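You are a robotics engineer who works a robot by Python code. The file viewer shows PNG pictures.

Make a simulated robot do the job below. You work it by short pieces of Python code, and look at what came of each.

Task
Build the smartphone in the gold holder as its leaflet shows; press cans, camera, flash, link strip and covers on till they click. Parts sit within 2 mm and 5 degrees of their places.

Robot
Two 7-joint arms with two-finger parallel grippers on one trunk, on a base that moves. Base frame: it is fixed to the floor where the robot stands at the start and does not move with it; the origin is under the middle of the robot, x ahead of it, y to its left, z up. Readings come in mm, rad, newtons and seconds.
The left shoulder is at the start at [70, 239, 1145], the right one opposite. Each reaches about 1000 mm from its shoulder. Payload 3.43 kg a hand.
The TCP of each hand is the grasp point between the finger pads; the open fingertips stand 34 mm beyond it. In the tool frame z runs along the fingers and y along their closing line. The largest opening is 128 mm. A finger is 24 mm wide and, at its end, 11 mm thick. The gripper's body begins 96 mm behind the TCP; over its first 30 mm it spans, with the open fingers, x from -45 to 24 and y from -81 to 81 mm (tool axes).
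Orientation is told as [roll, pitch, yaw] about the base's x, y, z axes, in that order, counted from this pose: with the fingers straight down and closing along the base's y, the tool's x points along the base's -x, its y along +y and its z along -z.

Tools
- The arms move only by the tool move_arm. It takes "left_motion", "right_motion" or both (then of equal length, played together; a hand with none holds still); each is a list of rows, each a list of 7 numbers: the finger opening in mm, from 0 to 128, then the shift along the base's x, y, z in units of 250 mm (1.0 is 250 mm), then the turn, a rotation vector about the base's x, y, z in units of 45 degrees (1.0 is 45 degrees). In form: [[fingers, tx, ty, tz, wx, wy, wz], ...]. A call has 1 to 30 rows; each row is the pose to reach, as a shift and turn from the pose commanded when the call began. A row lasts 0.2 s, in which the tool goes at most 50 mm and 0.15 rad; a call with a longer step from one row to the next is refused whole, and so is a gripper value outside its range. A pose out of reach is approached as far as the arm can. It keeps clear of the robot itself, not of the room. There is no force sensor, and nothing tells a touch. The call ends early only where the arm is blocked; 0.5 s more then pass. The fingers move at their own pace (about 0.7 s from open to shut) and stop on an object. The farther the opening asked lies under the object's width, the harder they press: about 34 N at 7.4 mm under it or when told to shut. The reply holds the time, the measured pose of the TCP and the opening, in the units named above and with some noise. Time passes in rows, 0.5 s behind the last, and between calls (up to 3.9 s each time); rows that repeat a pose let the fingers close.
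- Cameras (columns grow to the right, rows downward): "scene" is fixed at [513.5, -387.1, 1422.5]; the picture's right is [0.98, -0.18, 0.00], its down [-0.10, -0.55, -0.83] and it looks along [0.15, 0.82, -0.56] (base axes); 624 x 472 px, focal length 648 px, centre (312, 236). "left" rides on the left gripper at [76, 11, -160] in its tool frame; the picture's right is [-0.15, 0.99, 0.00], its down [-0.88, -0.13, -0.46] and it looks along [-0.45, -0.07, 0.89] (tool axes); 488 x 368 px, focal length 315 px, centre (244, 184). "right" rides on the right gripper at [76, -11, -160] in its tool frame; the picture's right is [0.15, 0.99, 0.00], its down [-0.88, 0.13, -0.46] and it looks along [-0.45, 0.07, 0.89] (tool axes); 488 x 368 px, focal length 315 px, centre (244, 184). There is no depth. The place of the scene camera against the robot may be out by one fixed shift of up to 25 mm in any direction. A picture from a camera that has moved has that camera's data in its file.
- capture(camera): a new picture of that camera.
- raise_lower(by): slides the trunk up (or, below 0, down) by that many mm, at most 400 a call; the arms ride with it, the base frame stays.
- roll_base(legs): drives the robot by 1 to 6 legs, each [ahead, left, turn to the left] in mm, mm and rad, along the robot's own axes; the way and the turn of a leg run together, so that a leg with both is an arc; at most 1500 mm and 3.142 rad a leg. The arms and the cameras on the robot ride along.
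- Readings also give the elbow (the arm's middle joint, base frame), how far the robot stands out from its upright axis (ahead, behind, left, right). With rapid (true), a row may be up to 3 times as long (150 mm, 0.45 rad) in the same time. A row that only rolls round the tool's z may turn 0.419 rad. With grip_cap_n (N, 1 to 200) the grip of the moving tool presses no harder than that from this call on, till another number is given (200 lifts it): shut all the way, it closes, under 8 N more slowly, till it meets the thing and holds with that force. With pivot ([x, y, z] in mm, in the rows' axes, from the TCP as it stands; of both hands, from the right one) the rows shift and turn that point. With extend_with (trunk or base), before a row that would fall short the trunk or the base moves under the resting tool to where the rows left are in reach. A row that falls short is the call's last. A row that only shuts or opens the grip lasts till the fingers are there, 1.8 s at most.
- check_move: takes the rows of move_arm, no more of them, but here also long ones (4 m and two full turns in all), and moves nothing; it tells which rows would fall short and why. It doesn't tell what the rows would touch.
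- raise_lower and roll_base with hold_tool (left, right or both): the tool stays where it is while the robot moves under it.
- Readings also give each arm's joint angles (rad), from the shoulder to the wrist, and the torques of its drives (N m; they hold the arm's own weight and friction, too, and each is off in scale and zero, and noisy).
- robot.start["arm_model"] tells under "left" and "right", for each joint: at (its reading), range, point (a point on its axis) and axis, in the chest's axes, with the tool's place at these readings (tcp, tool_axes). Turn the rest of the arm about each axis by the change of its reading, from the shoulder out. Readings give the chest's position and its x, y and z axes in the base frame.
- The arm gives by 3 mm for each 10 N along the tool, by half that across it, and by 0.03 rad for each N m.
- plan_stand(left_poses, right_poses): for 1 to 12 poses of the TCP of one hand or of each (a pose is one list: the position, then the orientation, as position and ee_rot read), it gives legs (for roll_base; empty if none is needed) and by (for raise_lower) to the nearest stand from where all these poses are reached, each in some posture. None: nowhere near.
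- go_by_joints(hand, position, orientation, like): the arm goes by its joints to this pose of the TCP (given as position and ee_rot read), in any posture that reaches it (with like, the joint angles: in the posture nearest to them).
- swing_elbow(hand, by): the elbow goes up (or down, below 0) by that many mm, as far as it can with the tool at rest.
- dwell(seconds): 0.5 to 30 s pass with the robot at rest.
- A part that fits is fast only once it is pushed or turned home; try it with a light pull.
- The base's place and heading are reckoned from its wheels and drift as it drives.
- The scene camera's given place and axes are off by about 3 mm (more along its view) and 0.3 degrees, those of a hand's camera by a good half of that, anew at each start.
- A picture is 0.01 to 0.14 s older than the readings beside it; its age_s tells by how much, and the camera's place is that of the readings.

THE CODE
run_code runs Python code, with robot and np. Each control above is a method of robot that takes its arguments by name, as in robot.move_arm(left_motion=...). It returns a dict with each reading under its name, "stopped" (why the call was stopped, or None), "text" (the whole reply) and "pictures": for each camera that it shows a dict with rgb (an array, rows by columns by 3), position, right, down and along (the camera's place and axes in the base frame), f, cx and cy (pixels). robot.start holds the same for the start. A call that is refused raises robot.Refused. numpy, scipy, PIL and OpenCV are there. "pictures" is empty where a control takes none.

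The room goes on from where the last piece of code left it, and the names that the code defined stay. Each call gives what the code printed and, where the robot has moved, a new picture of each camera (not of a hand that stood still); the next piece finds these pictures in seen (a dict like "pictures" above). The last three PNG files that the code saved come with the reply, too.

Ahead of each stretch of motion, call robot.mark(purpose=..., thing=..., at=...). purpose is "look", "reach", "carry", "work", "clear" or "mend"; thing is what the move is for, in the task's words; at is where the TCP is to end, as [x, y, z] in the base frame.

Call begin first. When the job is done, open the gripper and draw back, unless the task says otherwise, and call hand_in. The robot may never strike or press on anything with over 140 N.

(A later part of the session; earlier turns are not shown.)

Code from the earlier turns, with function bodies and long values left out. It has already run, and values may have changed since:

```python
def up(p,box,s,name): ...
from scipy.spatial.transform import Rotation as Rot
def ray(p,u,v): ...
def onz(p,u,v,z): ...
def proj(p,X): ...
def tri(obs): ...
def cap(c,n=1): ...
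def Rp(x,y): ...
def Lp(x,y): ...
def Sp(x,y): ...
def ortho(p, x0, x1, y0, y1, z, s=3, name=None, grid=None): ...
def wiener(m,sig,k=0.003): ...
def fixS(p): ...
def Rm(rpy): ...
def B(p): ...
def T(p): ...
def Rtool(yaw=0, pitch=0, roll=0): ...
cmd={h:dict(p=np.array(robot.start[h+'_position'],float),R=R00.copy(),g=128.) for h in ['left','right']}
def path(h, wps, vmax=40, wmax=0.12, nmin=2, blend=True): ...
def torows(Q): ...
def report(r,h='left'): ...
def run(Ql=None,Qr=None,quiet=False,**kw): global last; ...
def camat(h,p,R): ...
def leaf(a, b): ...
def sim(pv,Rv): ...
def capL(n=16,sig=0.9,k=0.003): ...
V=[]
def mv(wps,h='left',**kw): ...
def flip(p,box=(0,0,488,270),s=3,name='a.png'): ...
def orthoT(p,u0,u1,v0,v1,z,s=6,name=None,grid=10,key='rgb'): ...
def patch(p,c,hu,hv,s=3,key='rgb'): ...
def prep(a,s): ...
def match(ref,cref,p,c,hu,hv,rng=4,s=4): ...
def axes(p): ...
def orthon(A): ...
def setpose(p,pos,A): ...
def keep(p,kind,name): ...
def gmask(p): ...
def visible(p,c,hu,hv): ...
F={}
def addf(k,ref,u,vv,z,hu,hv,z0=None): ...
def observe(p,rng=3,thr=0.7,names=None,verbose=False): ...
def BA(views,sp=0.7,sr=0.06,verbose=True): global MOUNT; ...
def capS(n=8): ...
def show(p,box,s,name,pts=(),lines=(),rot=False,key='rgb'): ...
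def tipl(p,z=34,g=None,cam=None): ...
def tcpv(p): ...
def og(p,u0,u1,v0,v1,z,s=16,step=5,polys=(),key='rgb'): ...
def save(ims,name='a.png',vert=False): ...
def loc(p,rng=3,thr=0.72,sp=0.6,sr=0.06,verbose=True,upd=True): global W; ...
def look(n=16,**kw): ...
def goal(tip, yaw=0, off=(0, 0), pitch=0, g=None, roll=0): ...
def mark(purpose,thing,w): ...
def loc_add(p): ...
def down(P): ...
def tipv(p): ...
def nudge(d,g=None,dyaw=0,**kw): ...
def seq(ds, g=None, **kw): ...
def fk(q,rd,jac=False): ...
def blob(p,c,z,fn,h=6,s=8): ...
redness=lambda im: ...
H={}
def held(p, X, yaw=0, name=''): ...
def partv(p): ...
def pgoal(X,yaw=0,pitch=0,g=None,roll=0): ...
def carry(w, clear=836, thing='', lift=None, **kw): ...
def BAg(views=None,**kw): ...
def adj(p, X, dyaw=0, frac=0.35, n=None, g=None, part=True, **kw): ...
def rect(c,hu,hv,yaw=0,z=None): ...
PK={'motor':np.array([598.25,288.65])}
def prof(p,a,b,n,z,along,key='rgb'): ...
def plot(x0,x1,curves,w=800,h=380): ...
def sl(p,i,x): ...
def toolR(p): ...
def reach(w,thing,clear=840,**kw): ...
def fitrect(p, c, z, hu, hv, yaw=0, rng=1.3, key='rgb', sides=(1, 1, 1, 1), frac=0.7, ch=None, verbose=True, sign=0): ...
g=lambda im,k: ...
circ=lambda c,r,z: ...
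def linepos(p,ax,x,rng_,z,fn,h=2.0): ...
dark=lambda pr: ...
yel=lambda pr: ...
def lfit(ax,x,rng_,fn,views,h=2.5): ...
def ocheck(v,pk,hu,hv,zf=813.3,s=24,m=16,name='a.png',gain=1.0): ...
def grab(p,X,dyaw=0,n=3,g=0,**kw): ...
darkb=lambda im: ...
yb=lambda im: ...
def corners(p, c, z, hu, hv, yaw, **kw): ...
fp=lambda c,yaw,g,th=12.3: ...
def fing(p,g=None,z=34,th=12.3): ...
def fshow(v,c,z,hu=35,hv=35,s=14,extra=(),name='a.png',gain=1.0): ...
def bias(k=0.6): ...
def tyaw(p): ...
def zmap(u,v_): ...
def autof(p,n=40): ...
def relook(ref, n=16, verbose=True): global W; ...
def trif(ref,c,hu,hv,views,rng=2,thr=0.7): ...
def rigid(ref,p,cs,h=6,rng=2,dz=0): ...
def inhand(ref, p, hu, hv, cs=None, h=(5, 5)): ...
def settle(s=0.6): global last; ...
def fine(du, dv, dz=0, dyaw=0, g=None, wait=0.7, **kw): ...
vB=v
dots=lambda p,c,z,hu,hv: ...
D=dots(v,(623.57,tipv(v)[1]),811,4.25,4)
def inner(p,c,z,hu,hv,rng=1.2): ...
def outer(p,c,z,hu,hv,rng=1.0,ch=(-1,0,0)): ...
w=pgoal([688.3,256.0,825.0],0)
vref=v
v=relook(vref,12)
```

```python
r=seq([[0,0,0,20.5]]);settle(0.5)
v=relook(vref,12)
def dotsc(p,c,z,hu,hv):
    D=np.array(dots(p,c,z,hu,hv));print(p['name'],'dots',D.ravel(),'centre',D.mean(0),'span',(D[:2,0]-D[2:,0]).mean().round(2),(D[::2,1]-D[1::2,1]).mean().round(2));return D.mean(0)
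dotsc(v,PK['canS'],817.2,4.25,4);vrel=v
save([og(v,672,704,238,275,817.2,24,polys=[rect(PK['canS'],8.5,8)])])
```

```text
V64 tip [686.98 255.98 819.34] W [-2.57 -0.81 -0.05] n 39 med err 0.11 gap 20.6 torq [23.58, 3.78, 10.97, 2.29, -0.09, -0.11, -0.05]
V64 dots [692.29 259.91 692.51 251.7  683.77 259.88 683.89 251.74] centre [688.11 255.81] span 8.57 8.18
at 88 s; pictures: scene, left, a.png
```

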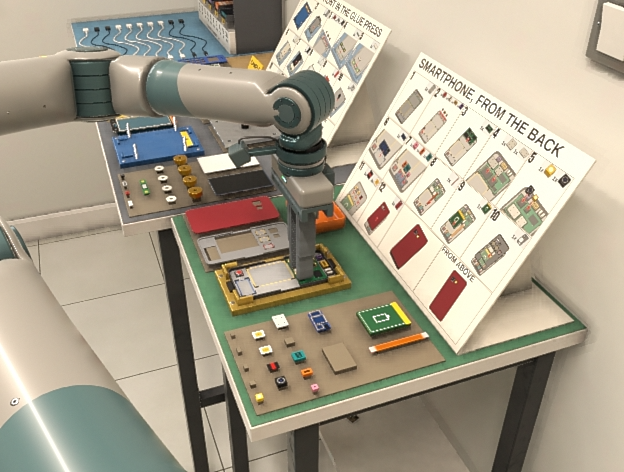

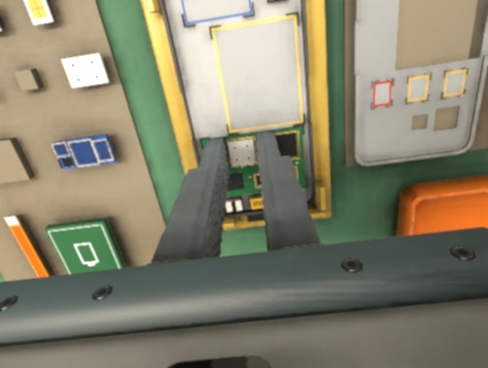

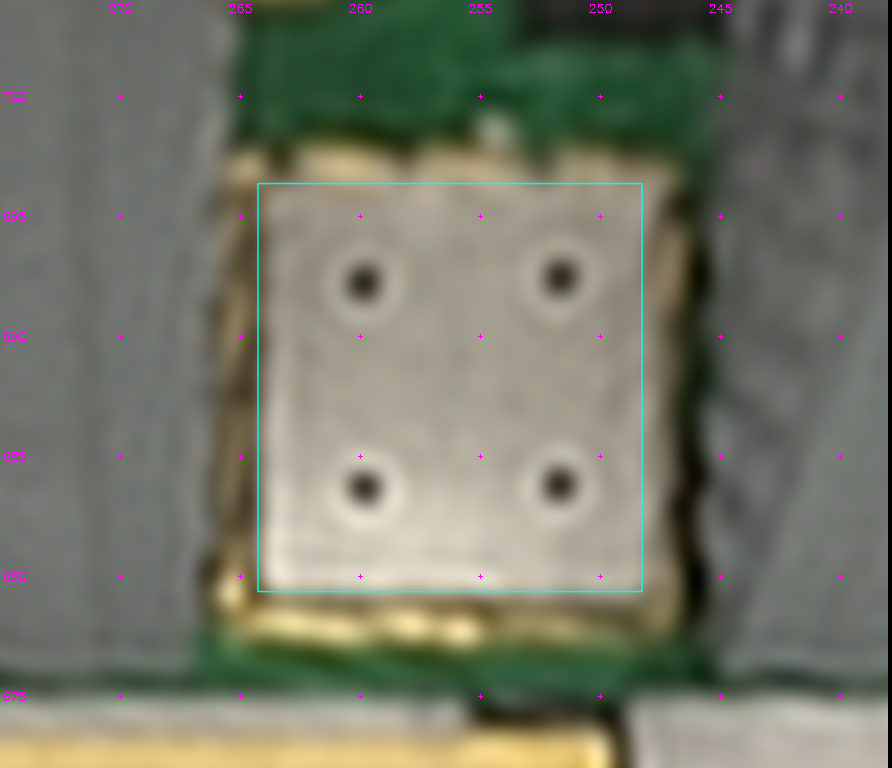

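```python
def force(rd,ref):
    J=fk(rd['left_joint angles'],rd,True)[:3]/1000.;dt=np.array(ref['left_joint torques'])-np.array(rd['left_joint torques'])
    w_=np.array([1/.35,1/.45,1/.3,1/.3,1/.1,1/.1,0]);return np.linalg.lstsq((J*w_).T,dt*w_,rcond=None)[0]
def pressdown(p,xy,ztop,zseat,N,g=3,rise=1.2,thing='',tipx=1.3):
    # from just above/beside the part: rise over it, close, and push down with about N newtons
    t=tipv(p);d=np.array([xy[0]-t[0],xy[1]-t[1],0]);up_=max(0,ztop+tipx+rise-t[2]);dn=zseat+tipx-0.3*N-t[2]
    g0=cmd['left']['g'];rows=[[0,0,up_,g0]] if up_>0.3 else []
    rows+=[[d[0],d[1],up_,g]]
    if g0-g>12: rows+=[[d[0],d[1],up_,g]]
    n=int(np.ceil((up_-dn)/2.2))
    rows+=[[d[0],d[1],up_+(dn-up_)*i/n,g] for i in range(1,n+1)]
    robot.mark(purpose='work',thing=thing,at=(B(tcpv(p)+d+[0,0,dn])).tolist())
    r=seq(rows,grip_cap_n=200);settle(0.5);return r
free=v['rd']
pressdown(v,PK['canS'],818.5,817.2,10,thing='small can')
v=relook(vref,8);print(force(v['rd'],free))
```

```text
V65 tip [687.77 255.47 818.85] W [-2.75 -1.76  3.3 ] n 40 med err 0.09 gap 2.8 torq [18.96, 3.62, 8.14, 1.82, 0.01, -0.05, -0.1]
[0.12 0.24 8.07]
at 90 s; pictures: scene, left
```

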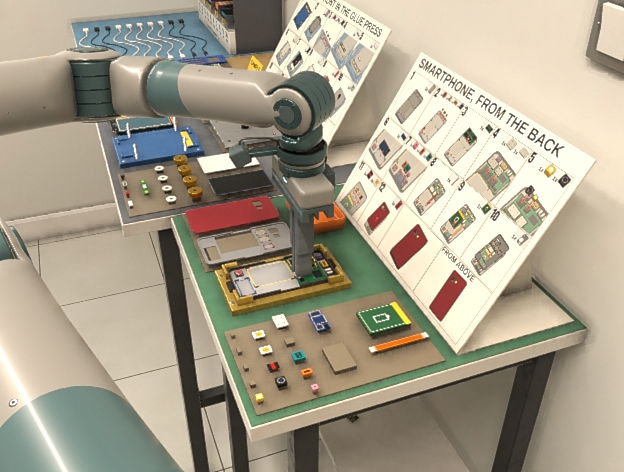

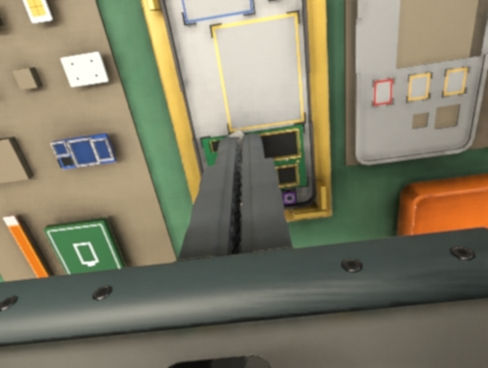

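```python
r=seq([[0,0,-1.7],[0,0,-3.3]]);settle(0.5)
v=relook(vref,8);print(force(v['rd'],free))
```

```text
V66 tip [688.35 255.62 818.57] W [-2.18 -1.49  6.32] n 37 med err 0.09 gap 2.8 torq [16.94, 2.83, 6.25, 1.06, -0.34, -0.05, -0.08]
[-0.92 -0.28 12.81]
at 91 s; pictures: scene
```

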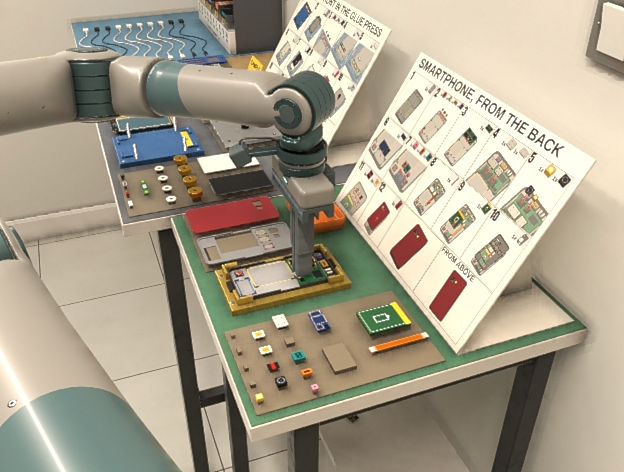

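```python
r=seq([[0,0,-1.7],[0,0,-3.3]]);settle(0.5)
v=relook(vref,8);print(force(v['rd'],free))
```

```text
V67 tip [688.83 255.29 818.54] W [-1.72 -1.8   9.59] n 38 med err 0.08 gap 2.8 torq [13.4, 1.63, 4.08, 1.03, -0.23, 0.39, -0.07]
[-1.67  1.22 19.66]
at 92 s; pictures: scene
```

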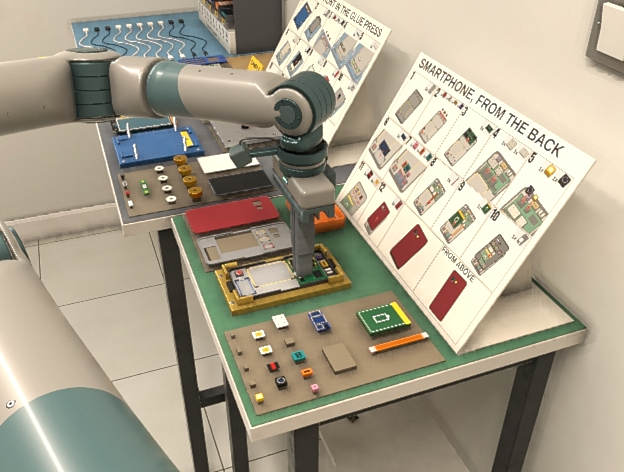

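```python
H.clear();W=np.array([-2.5,-1.3,-0.3])
w=goal([623.6,168.3,816.5],0,g=29)
r=reach(w,'large can',lift=16);settle(0.5)
v=look(16);vpre=v
flip(v,(180,60,488,260),4.5,'a.png')
S=capS(8)
if visible(v,(*PK['canS'],817.2),6,6): dotsc(v,PK['canS'],817.2,4.25,4)
c=dotsc(v,(623.6,168.3),811,4.25,6)
```

```text
V68 tip [623.28 168.7  815.7 ] W [-2.71 -0.84 -1.1 ] dcam [-0.11  0.45  0.3 ] [0.01 0.02 0.02] tcpread-vis [ 1.77 -0.37 -0.1 ] rot [-0.1   0.17 -0.21] gap 28.4
    sim1:0.03 sim2:0.06 sd:0.87 cam:0.12 canL:0.20 teal:0.03 orange:0.04 pink:0.12 pk_sub1:0.11 pk_sub2:0.27 pk_sub3:0.14 pk_bat:0.09 pk_bat4:0.21 matNL:0.21
V68 dots [627.8  174.49 627.94 162.41 619.31 174.46 619.39 162.44] centre [623.61 168.45] span 8.52 12.05
at 95 s; pictures: scene, left, a.png
```

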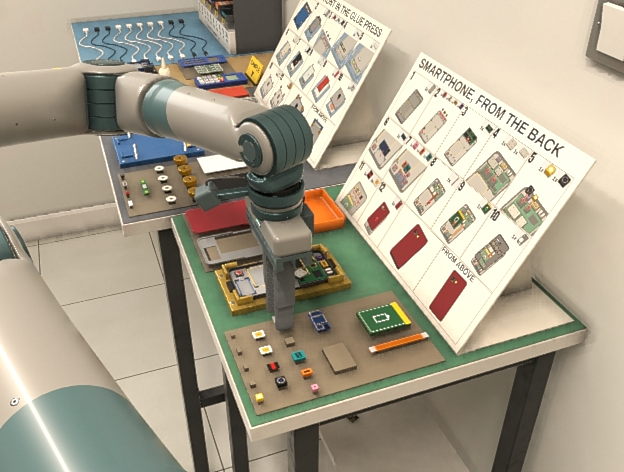

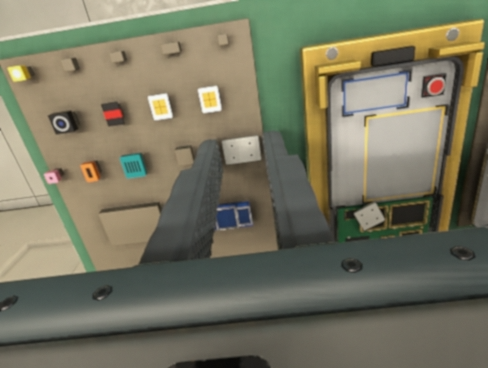

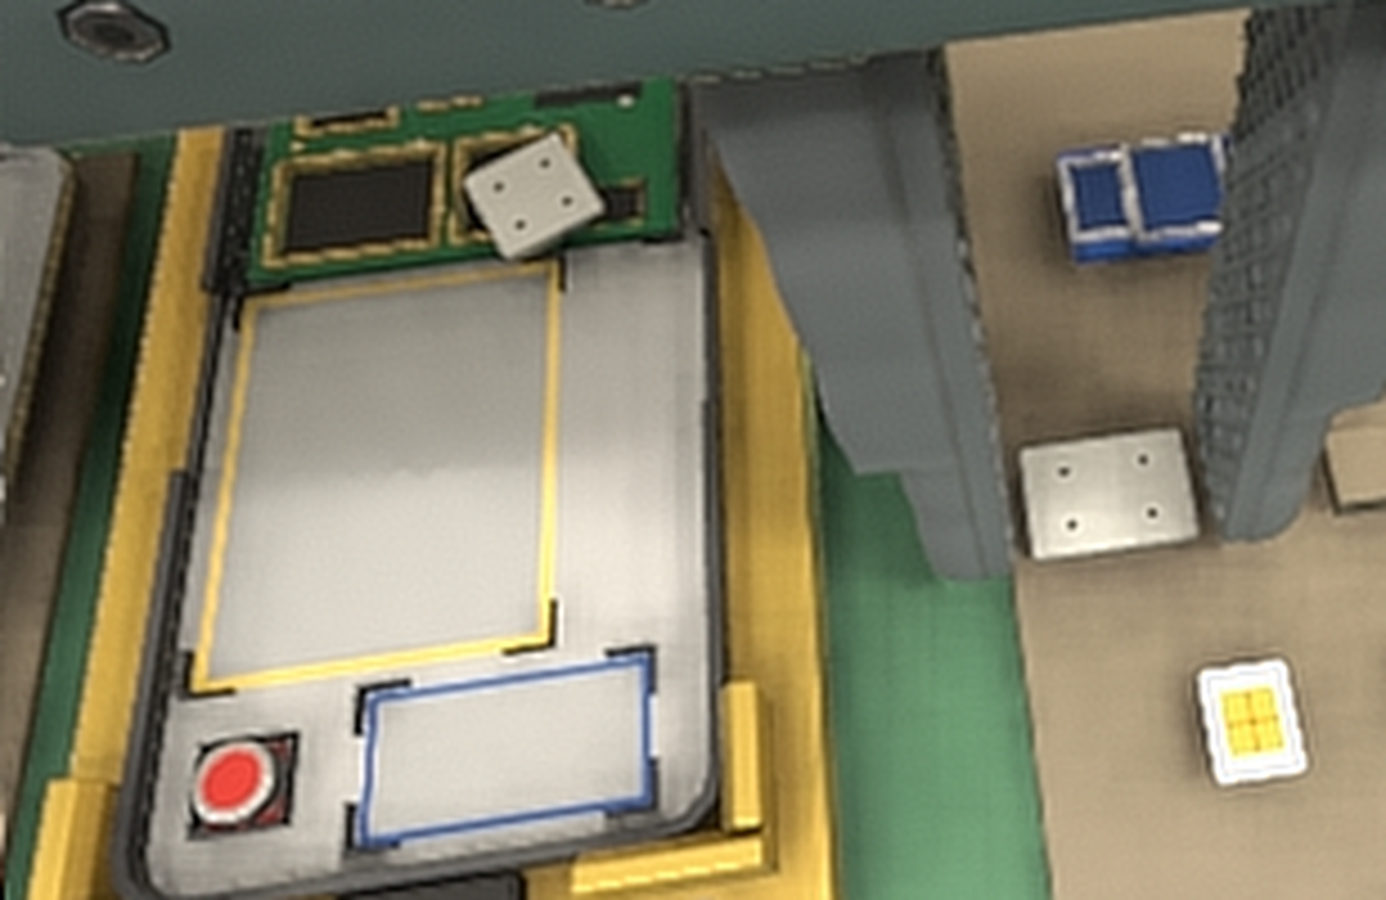

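```python
save([np.clip(og(p,655,705,232,282,817.2,10)*1.3,0,255).astype(np.uint8) for p in (V[65],V[66],V[67])],'a.png')
save([og(p,665,710,232,282,818.8,16) for p in (V[68],S)],'b.png')
```

```text
at 95 s; pictures: a.png, b.png
```

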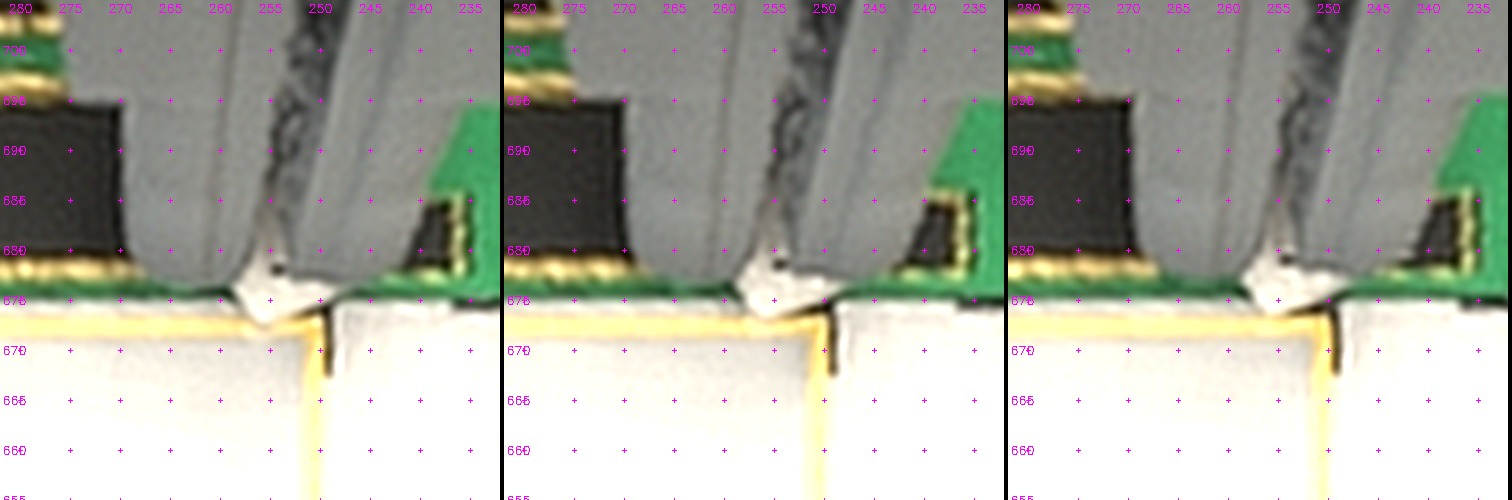

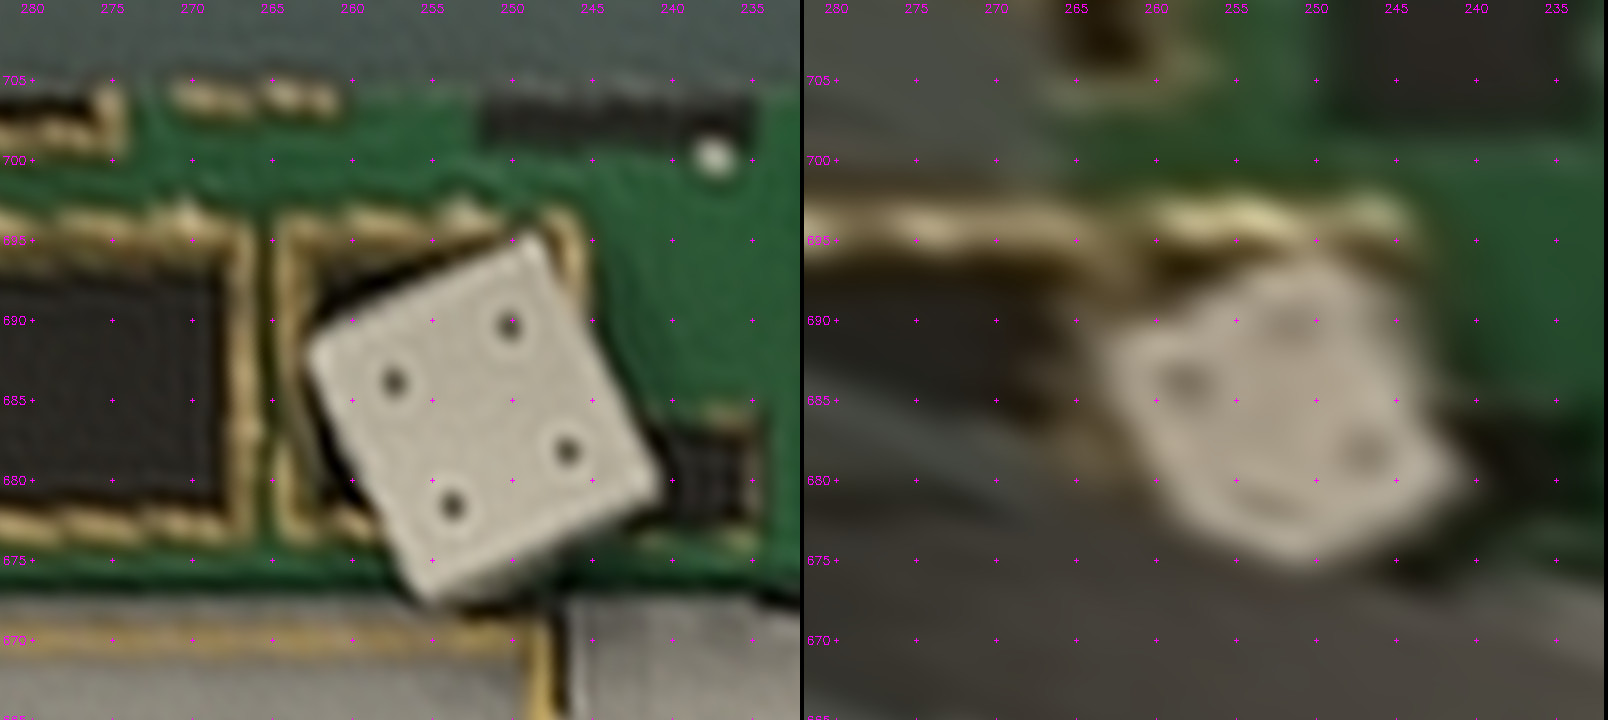

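```python
W=np.array([-2.3,-0.9,-0.4])
w=goal([684.0,252.0,825],25.6,g=20.5)
Q=carry(w,840);mark('mend','small can',w);r=run(Q,quiet=True);settle(0.5)
v=look(16);vpre=v
def dotsr(p,c,z,hu,hv,yaw):
    R=Rot.from_euler('z',yaw,degrees=True).as_matrix()[:2,:2]
    A=np.array([[a*hu,b*hv] for a in(1,-1) for b in(1,-1)]);D=np.array([blob(p,np.array(c[:2])+R@a,z,darkb,1.6)[:2] for a in A])
    b=D-D.mean(0);th=np.degrees(np.arctan2((A[:,0]*b[:,1]-A[:,1]*b[:,0]).sum(),(A*b).sum()))
    print(p['name'],'centre',D.mean(0),'yaw %.2f'%th,'scale %.3f'%np.sqrt((b**2).sum()/(A**2).sum()));return D.mean(0),th
c,th=dotsr(v,(684,252),818.8,4.25,4.05,25.6);c2,_=dotsr(V[68],(684,252),818.8,4.25,4.05,25.6)
print(T(tri([(v,*proj(v,B([*c,818.8]))),(V[68],*proj(V[68],B([*c2,818.8])))])[0]))
fshow(v,(684,252),818.8,28,35,16)
```

```text
V69 tip [683.46 252.91 825.97] W [-2.76  0.07  0.57] dcam [-0.54  0.94 -0.52] [-0.02  0.03  0.08] tcpread-vis [1.04 0.11 0.33] rot [-0.1   0.14  0.01] gap 20.9
    pk_sub1:0.31 pk_sub2:0.25 pk_bat:0.22 sdpk:0.08 simpk:0.04 flhole:0.11 simpk2:0.50 simpk1:0.06 sdpk1:0.12 camhole:0.11 bat_icon:0.21 bat_c:0.12 sub_mid:0.02
V69 centre [683.9  251.82] yaw 25.22 scale 0.995
V68 centre [684.02 251.99] yaw 25.40 scale 0.997
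[683.71 251.8  819.28]
at 97 s; pictures: scene, left, a.png
```

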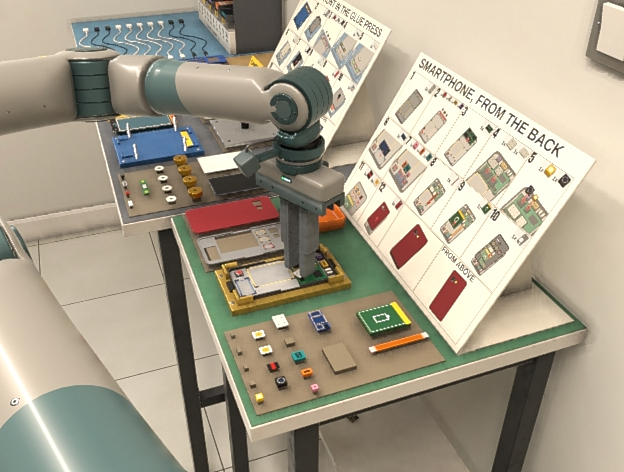

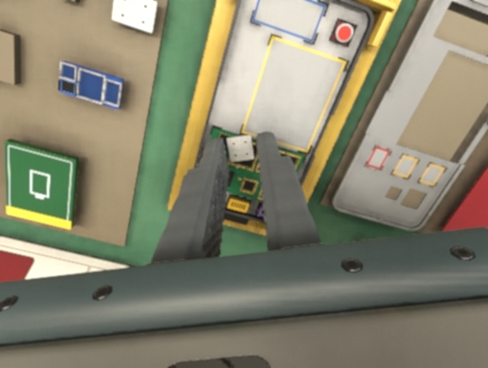

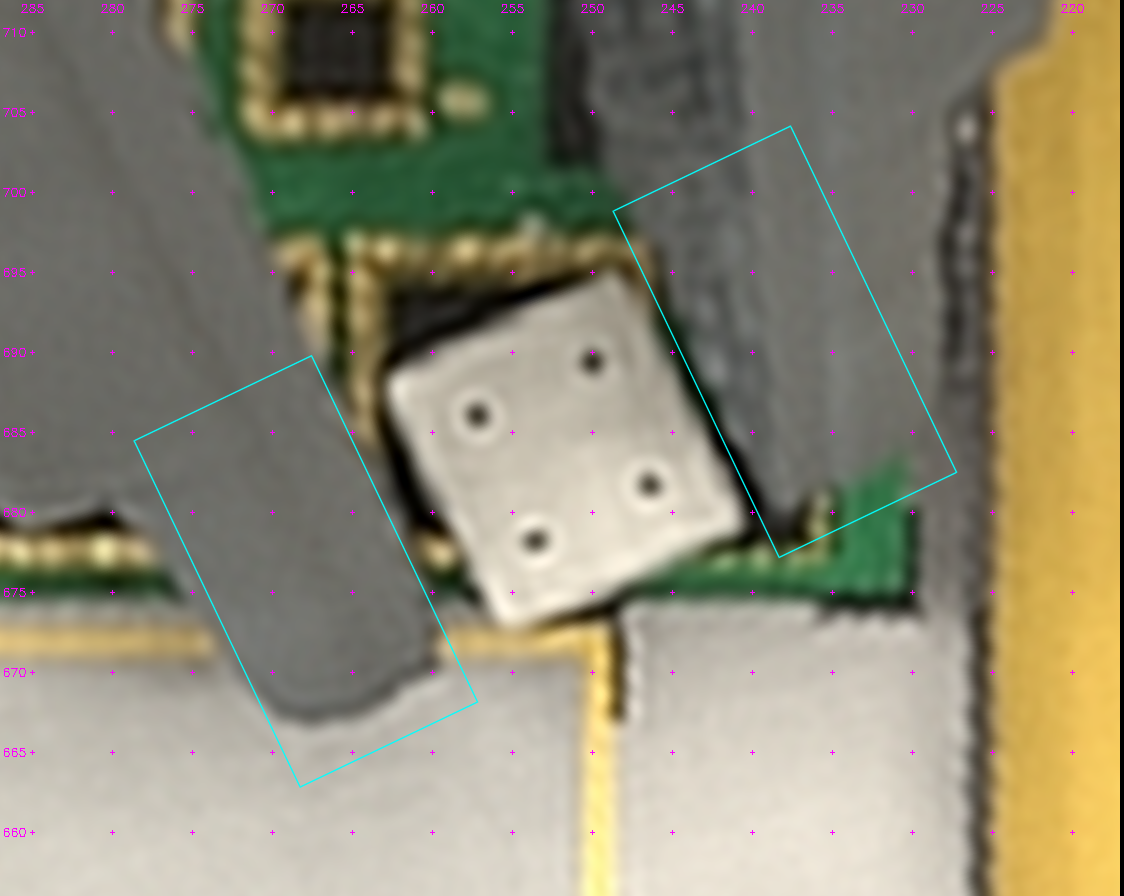

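```python
H.update(size=None)
r=grab(v,np.array([683.8,251.8,818.9])+bias(0.6),dyaw=-0.3,n=4,grip_cap_n=12);settle(0.5)
v=look(16)
c,th=dotsr(v,(683.8,251.8),819.0,4.25,4.05,25.3);print(tyaw(v),force(v['rd'],vpre['rd']))
fshow(v,(684,252),819,22,30,16)
```

```text
V70 tip [682.89 251.92 818.34] W [-3.51 -0.15 -0.39] dcam [-0.82  2.15  0.7 ] [0.06 0.01 0.  ] tcpread-vis [2.27 0.03 0.86] rot [-0.2  -0.09 -0.21] gap 15.4
    pk_sub1:0.30 pk_sub2:0.32 pk_bat:0.30 sdpk:0.10 simpk:0.04 flhole:0.10 simpk2:0.58 simpk1:0.03 sdpk1:0.08 camhole:0.06 bat_icon:0.13 bat_c:0.06 sub_mid:0.10
V70 centre [683.64 252.29] yaw 25.87 scale 1.000
25.094543908830456 [-0.05 -0.3   0.93]
at 100 s; pictures: scene, left, a.png
```

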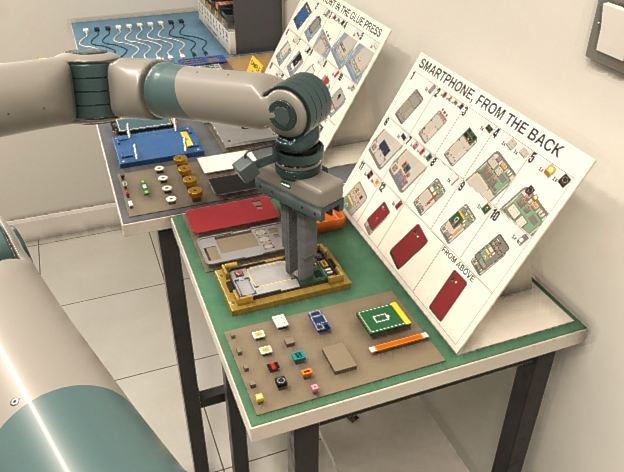

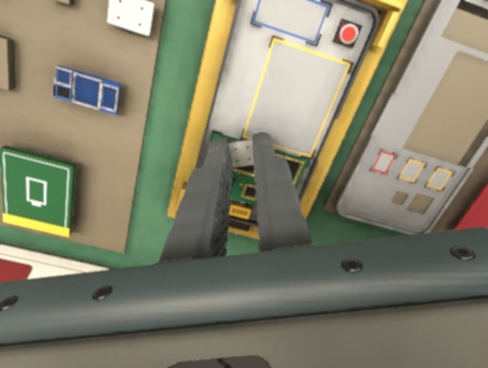

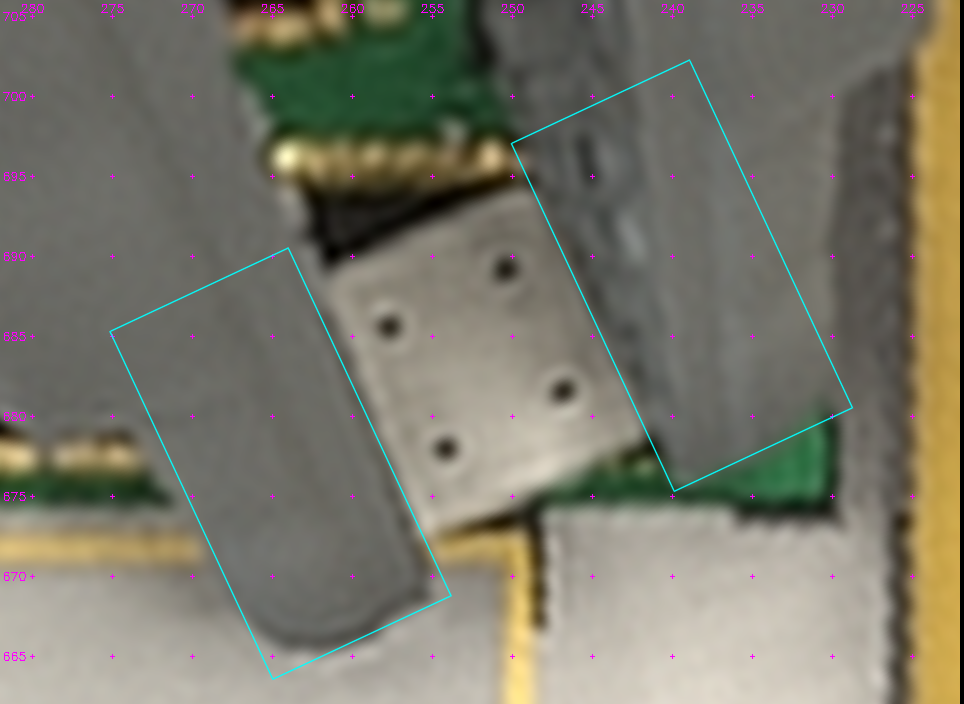

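```python
held(v,[683.64,252.29,819.0],yaw=25.4,name='canS');H['size']=(8.5,8)
W=np.array([-2.3,-0.7,-0.3])
w=pgoal([*PK['canS'],823.0],-0.3)
c=cmd['left'];mid=(c['p']+np.array([0,0,4.0]),c['R'],0)
mark('mend','small can',w)
r=mv([mid,w],vmax=4,wmax=0.12,quiet=True);settle(0.5)
v=look(12);vref=v
ocheck(v,PK['canS'],8.5,8,zf=816.9,m=8,s=22)
X,e=partv(v);dotsr(v,X,X[2],4.25,4.05,0)
```

```text
in hand at [-0.83  0.02 33.34]
V71 tip [686.64 255.84 822.18] W [-2.6  -1.02 -0.46] dcam [-0.33  0.84 -0.99] [0.02 0.03 0.02] tcpread-vis [1.65 0.02 0.32] rot [-0.14  0.12 -0.09] gap 15.4
    canL:0.08 pk_sub1:0.52 pk_sub2:0.11 pk_bat:0.19 pk_bat4:0.10 sdpk:0.13 simpk:0.10 flhole:0.21 stripEnd:0.11 simpk2:0.45 simpk1:0.09 sdpk1:0.11 camhole:0.09 bat_icon:0.09 bat_c:0.14 sub_mid:0.13
part [687.48 255.85 822.84] ang [ 0.09  0.11 -0.08] err [-0.37 -0.4 ] torq [23.28, 3.4, 11.02, 2.56, -0.14, -0.13, -0.04]
V71 centre [687.43 255.91] yaw 0.19 scale 0.996
at 102 s; pictures: scene, left, a.png
```

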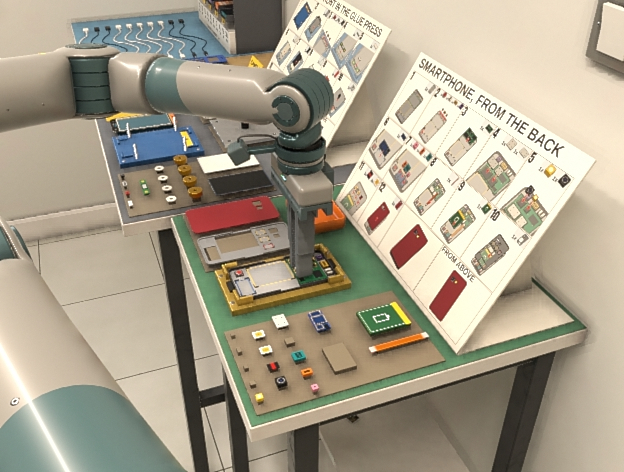

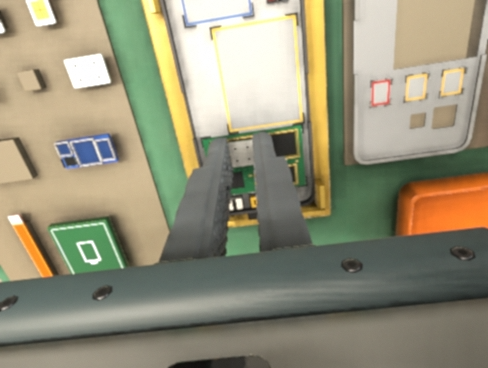

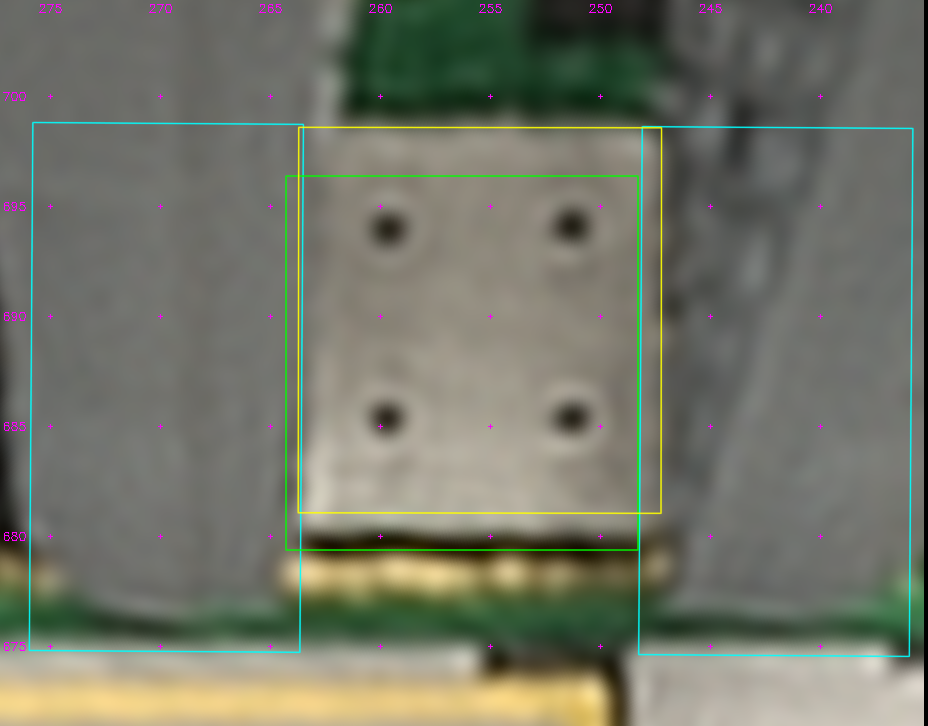

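```python
W0=np.array([-2.4,-0.8,-0.3])
r=adj(v,np.array([*PK['canS'],819.4])+bias(0.6),n=2);settle(0.6)
v=relook(vref,12)
X,e=partv(v);print(X,X[:2]-PK['canS'],force(v['rd'],vref['rd']))
```

```text
V72 tip [686.79 256.78 818.5 ] W [-2.69 -0.33 -0.61] n 39 med err 0.08 gap 15.4 torq [23.3, 4.32, 10.93, 2.28, -0.12, -0.16, -0.05]
[687.62 256.8  819.15] [-0.23  0.55] [ 0.08 -0.4  -0.06]
at 104 s; pictures: scene, left
```

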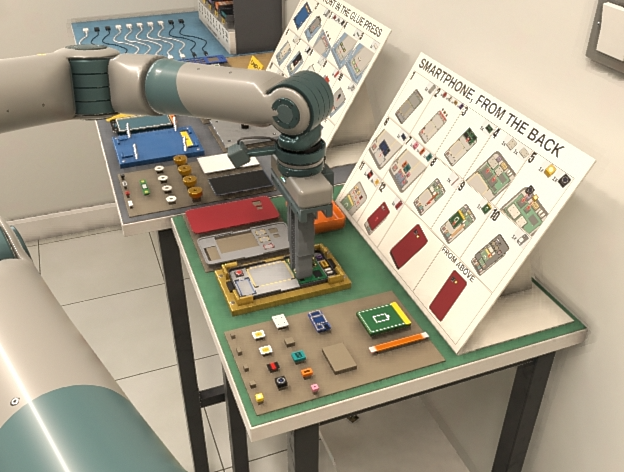

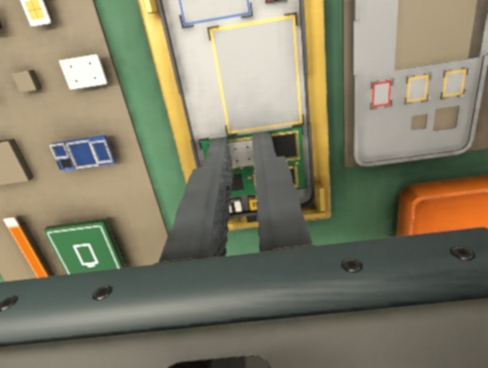

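```python
r=seq([[0,0,0,20.5]]);settle(0.5)
v=relook(vref,16);vrel=v
dotsc(v,PK['canS'],818.0,4.25,4.05);dotsc(V[64],PK['canS'],818.0,4.25,4.05)
save([og(p,672,704,238,275,817.2,20,polys=[rect(PK['canS'],8.5,8)]) for p in (v,V[64])])
```

```text
V73 tip [687.33 256.57 818.66] W [-2.11 -0.53 -0.45] n 38 med err 0.06 gap 20.5 torq [23.91, 4.22, 11.19, 2.69, -0.04, -0.19, -0.05]
V73 dots [692.29 260.66 692.29 252.44 683.84 260.71 683.73 252.48] centre [688.04 256.57] span 8.51 8.23
V64 dots [691.97 259.95 692.18 251.76 683.48 259.92 683.6  251.81] centre [687.81 255.86] span 8.54 8.15
at 105 s; pictures: scene, left, a.png
```

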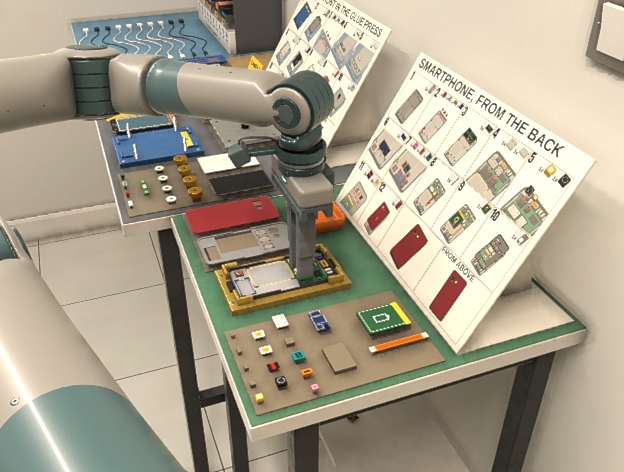

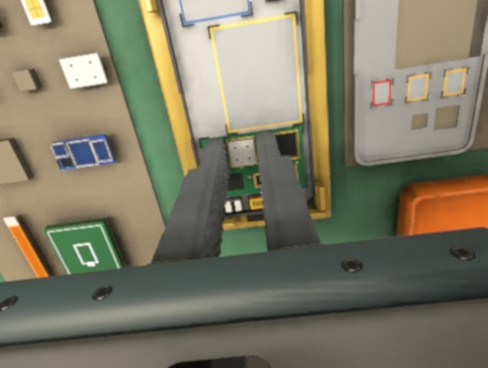

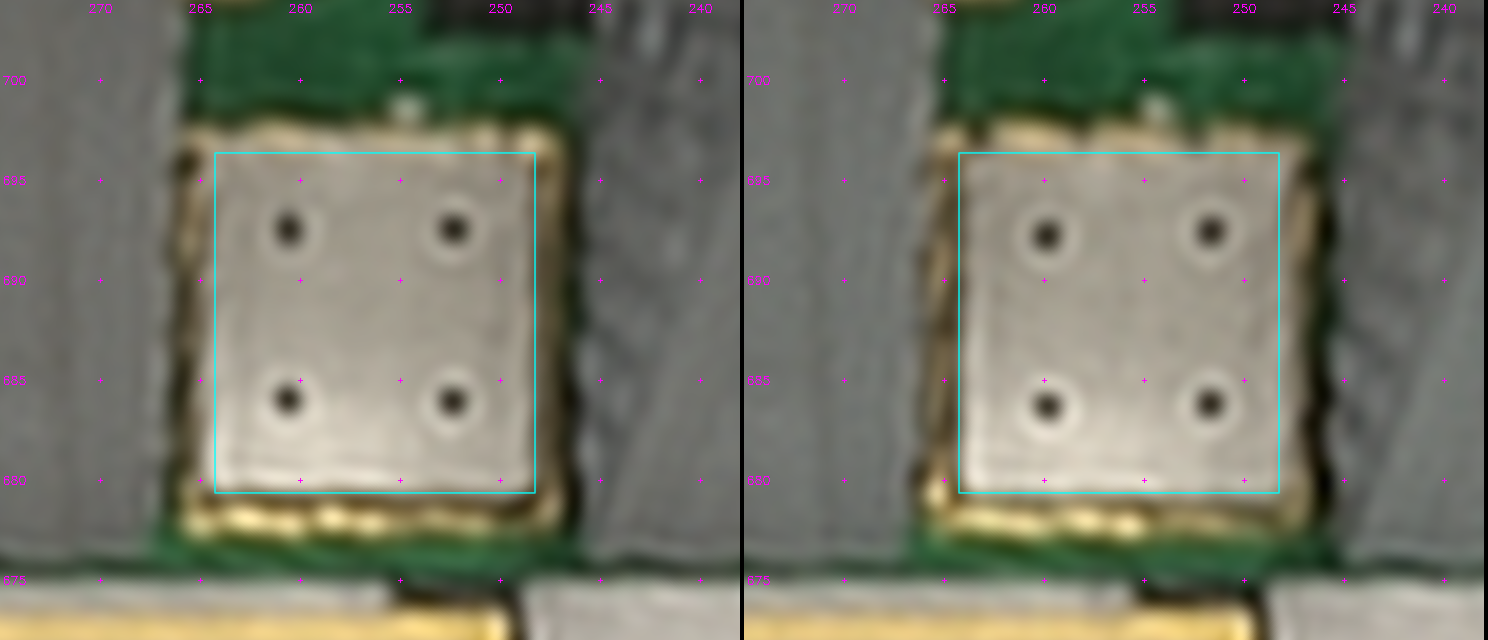

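```python
def pressdown(p,xy,ztop,zseat,N,g=3,thing='',tipx=1.4,dyaw=0):
    t=tipv(p);d=np.array([xy[0]-t[0],xy[1]-t[1],0]);up_=max(0,ztop+tipx+2.5-t[2]);dn=zseat+tipx-N/2.05-t[2]
    g0=cmd['left']['g'];rows=[[0,0,up_*0.7,g0],[0,0,up_,g0],[d[0]*.5,d[1]*.5,up_,g0],[d[0],d[1],up_,g]]
    if g0-g>22 or np.linalg.norm(d)>4: rows+=[[d[0],d[1],up_,g]]
    n=int(np.ceil((up_-dn)/2.4))
    rows+=[[d[0],d[1],up_+(dn-up_)*i/n,g] for i in range(1,n+1)]
    robot.mark(purpose='work',thing=thing,at=(B(tcpv(p)+d+[0,0,zseat+tipx-t[2]])).tolist())
    r=seq(rows,grip_cap_n=200);settle(0.5);return r
def liftoff(p,zt,g,thing='',d=(0,0)):
    # unload and rise first, open afterwards
    over=max(0,W[2]-W0[2]);dz=zt-tipv(p)[2]+over;g0=cmd['left']['g']
    robot.mark(purpose='clear',thing=thing,at=B(tcpv(p)+[d[0],d[1],dz-over]).tolist())
    r=seq([[0,0,over*0.7,g0],[0,0,over+3,g0],[0,0,(over+3+dz)/2,g0],[d[0]*.5,d[1]*.5,dz,g0],[d[0],d[1],dz,g]]);settle(0.5);return r
free=v['rd']
pressdown(v,PK['canS']+[0,0.15],818.5,817.2,15,thing='small can')
v=relook(vref,8);print(force(v['rd'],free))
save([np.clip(og(v,660,705,232,282,817.2,14)*1.3,0,255).astype(np.uint8)])
```

```text
V74 tip [687.43 255.41 818.4 ] W [-2.68 -1.7   6.67] n 38 med err 0.07 gap 3.0 torq [16.93, 2.81, 6.06, 0.78, -0.49, 0.09, -0.08]
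[-2.23 -0.21 14.45]
at 108 s; pictures: scene, left, a.png
```

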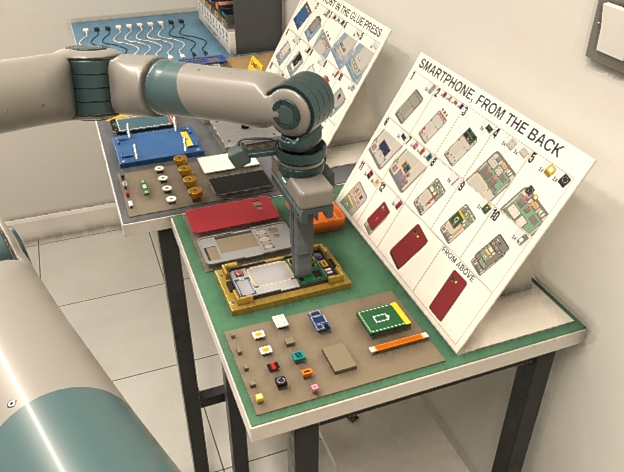

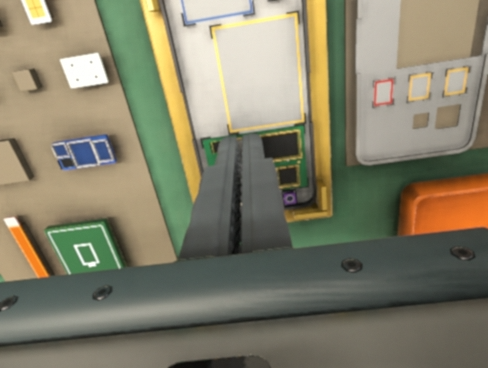

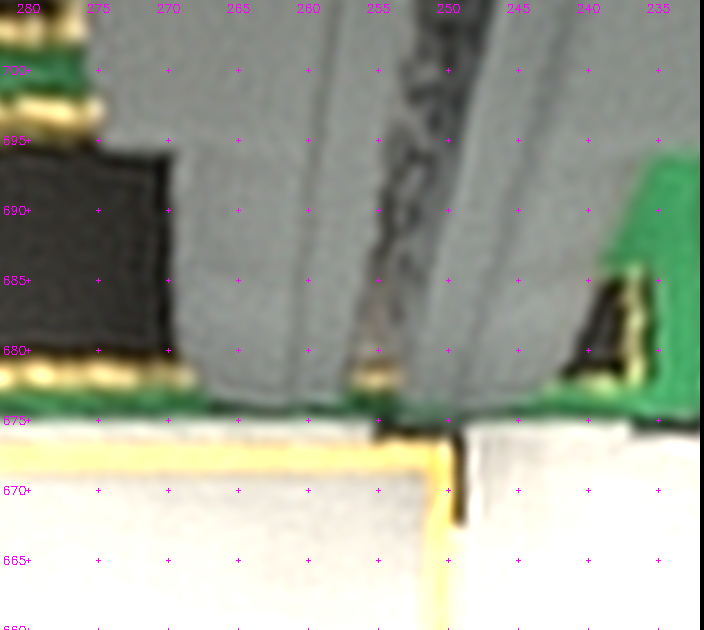

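```python
liftoff(v,828,29,'small can')
v=relook(vref,16)
dotsc(v,PK['canS'],818.0,4.25,4.05);dotsc(vrel,PK['canS'],818.0,4.25,4.05)
save([og(p,672,704,238,275,817.2,20,polys=[rect(PK['canS'],8.5,8)]) for p in (v,vrel)])
```

```text
V75 tip [687.2  255.86 827.86] W [-2.82 -1.19 -0.44] n 40 med err 0.11 gap 28.5 torq [23.66, 3.15, 11.01, 2.26, -0.12, -0.11, -0.06]
V75 dots [692.09 260.61 692.13 252.38 683.49 260.5  683.49 252.32] centre [687.8  256.45] span 8.62 8.2
V73 dots [692.29 260.66 692.29 252.44 683.84 260.71 683.73 252.48] centre [688.04 256.57] span 8.51 8.23
at 109 s; pictures: scene, left, a.png
```

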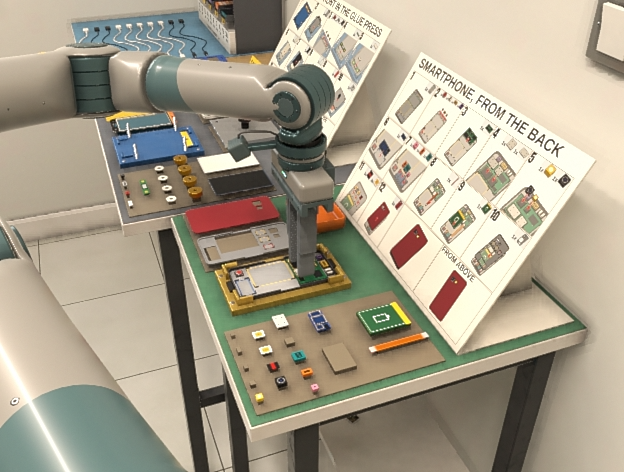

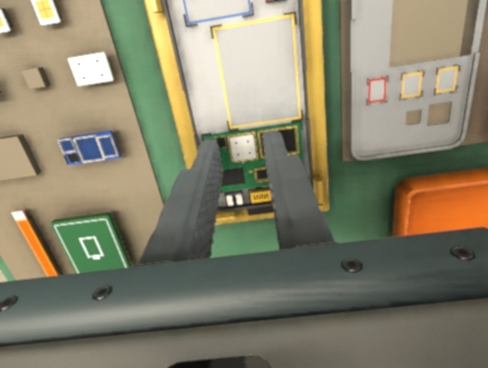

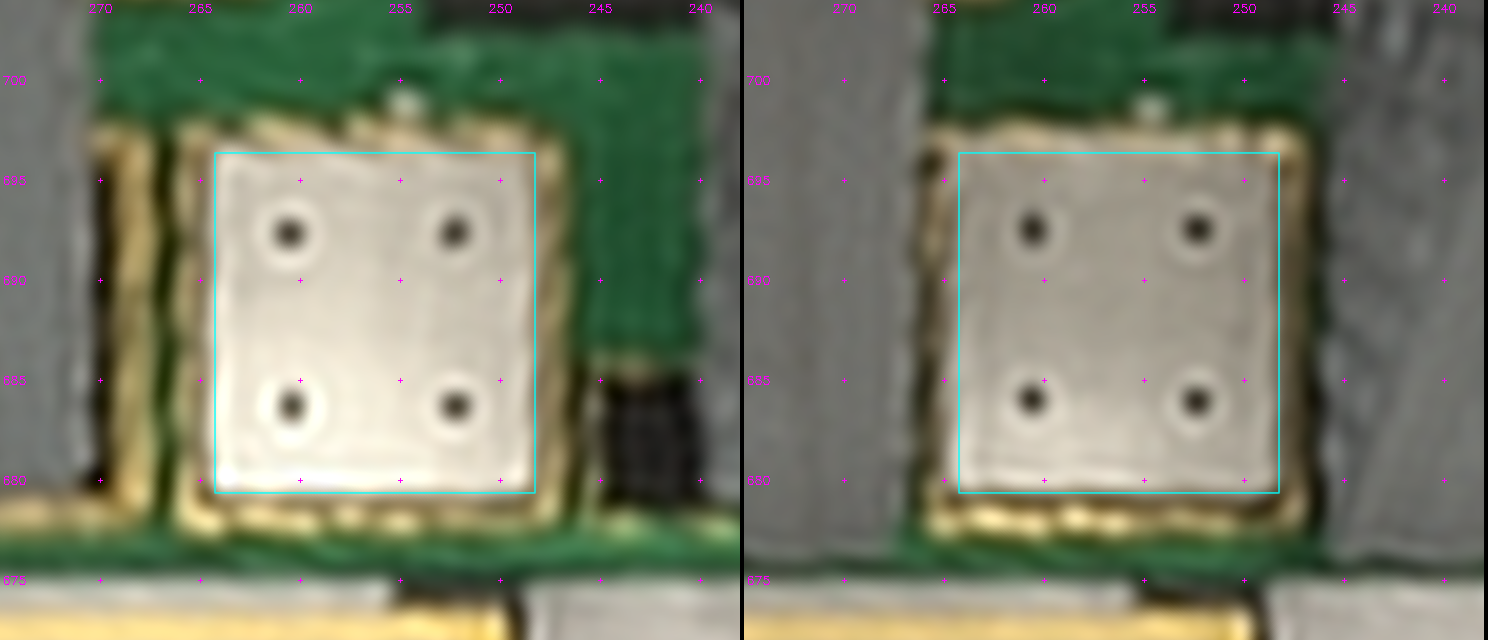

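```python
v75=v;H.clear();W=np.array([-2.6,-1.0,-0.6])
w=goal([623.6,168.45,816.5],0,g=29)
r=reach(w,'large can');settle(0.5)
v=look(24);vpre=v;v76=v
c=dotsc(v,(623.6,168.4),811,4.25,6)
def tridots(a,b,c,z,hu,hv):
    Xs=[]
    for da,db in zip(dots(a,c,z,hu,hv),dots(b,c,z,hu,hv)):
        Xs.append(T(tri([(a,*proj(a,B([*da,z]))),(b,*proj(b,B([*db,z])))])[0]))
    print(np.array(Xs).ravel(),np.mean(Xs,0));return np.mean(Xs,0)
tridots(v75,v,(687.85,256.45),817.7,4.25,4.05)
trif(vB,np.array([702.4,238.4,815.3]),2,2,[v,V[68]]);trif(vB,np.array([688,281,816.]),10,13,[v,V[68]]);trif(v75,np.array([674,251,813.5]),2,4,[v,V[68]])
save([og(p,668,704,232,298,817.2,20) for p in (v,)],'a.png')
save([og(p,645,700,50,110,809,13) for p in (V[62],V[68])],'b.png')
print(T(V[62]['position']),T(V[68]['position']))
```

```text
V76 tip [622.85 167.66 817.46] W [-3.25 -1.83  0.36] dcam [-1.27  0.98 -1.  ] [ 0.02  0.06 -0.07] tcpread-vis [2.45 0.42 1.34] rot [ 0.07  0.17 -0.41] gap 28.5
    sim1:0.03 sim2:0.03 sd:0.32 cam:0.09 canL:0.19 teal:0.02 orange:0.03 pink:0.04 pk_sub1:0.05 pk_sub2:0.12 pk_sub3:0.10 pk_bat:0.05 pk_bat4:0.09 matNL:0.39
V76 dots [627.99 174.45 627.79 162.46 619.41 174.36 619.35 162.4 ] centre [623.64 168.42] span 8.51 11.98
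[692.19 260.58 817.84 692.12 252.38 818.02 683.5  260.47 818.11 683.35 252.36 818.34] [687.79 256.45 818.08]
[688. 281. 816.] -> [687.97 280.93 816.35] [0.11, 0.23, 0.27] ['V76', 'V68']
[674.  251.  813.5] -> [673.89 251.09 813.47] [0.15, 0.06, 0.16] ['V76', 'V68']
[ 614.57  270.19 1020.11] [ 549.02  181.71 1009.9 ]
at 112 s; pictures: scene, left, a.png, b.png
```

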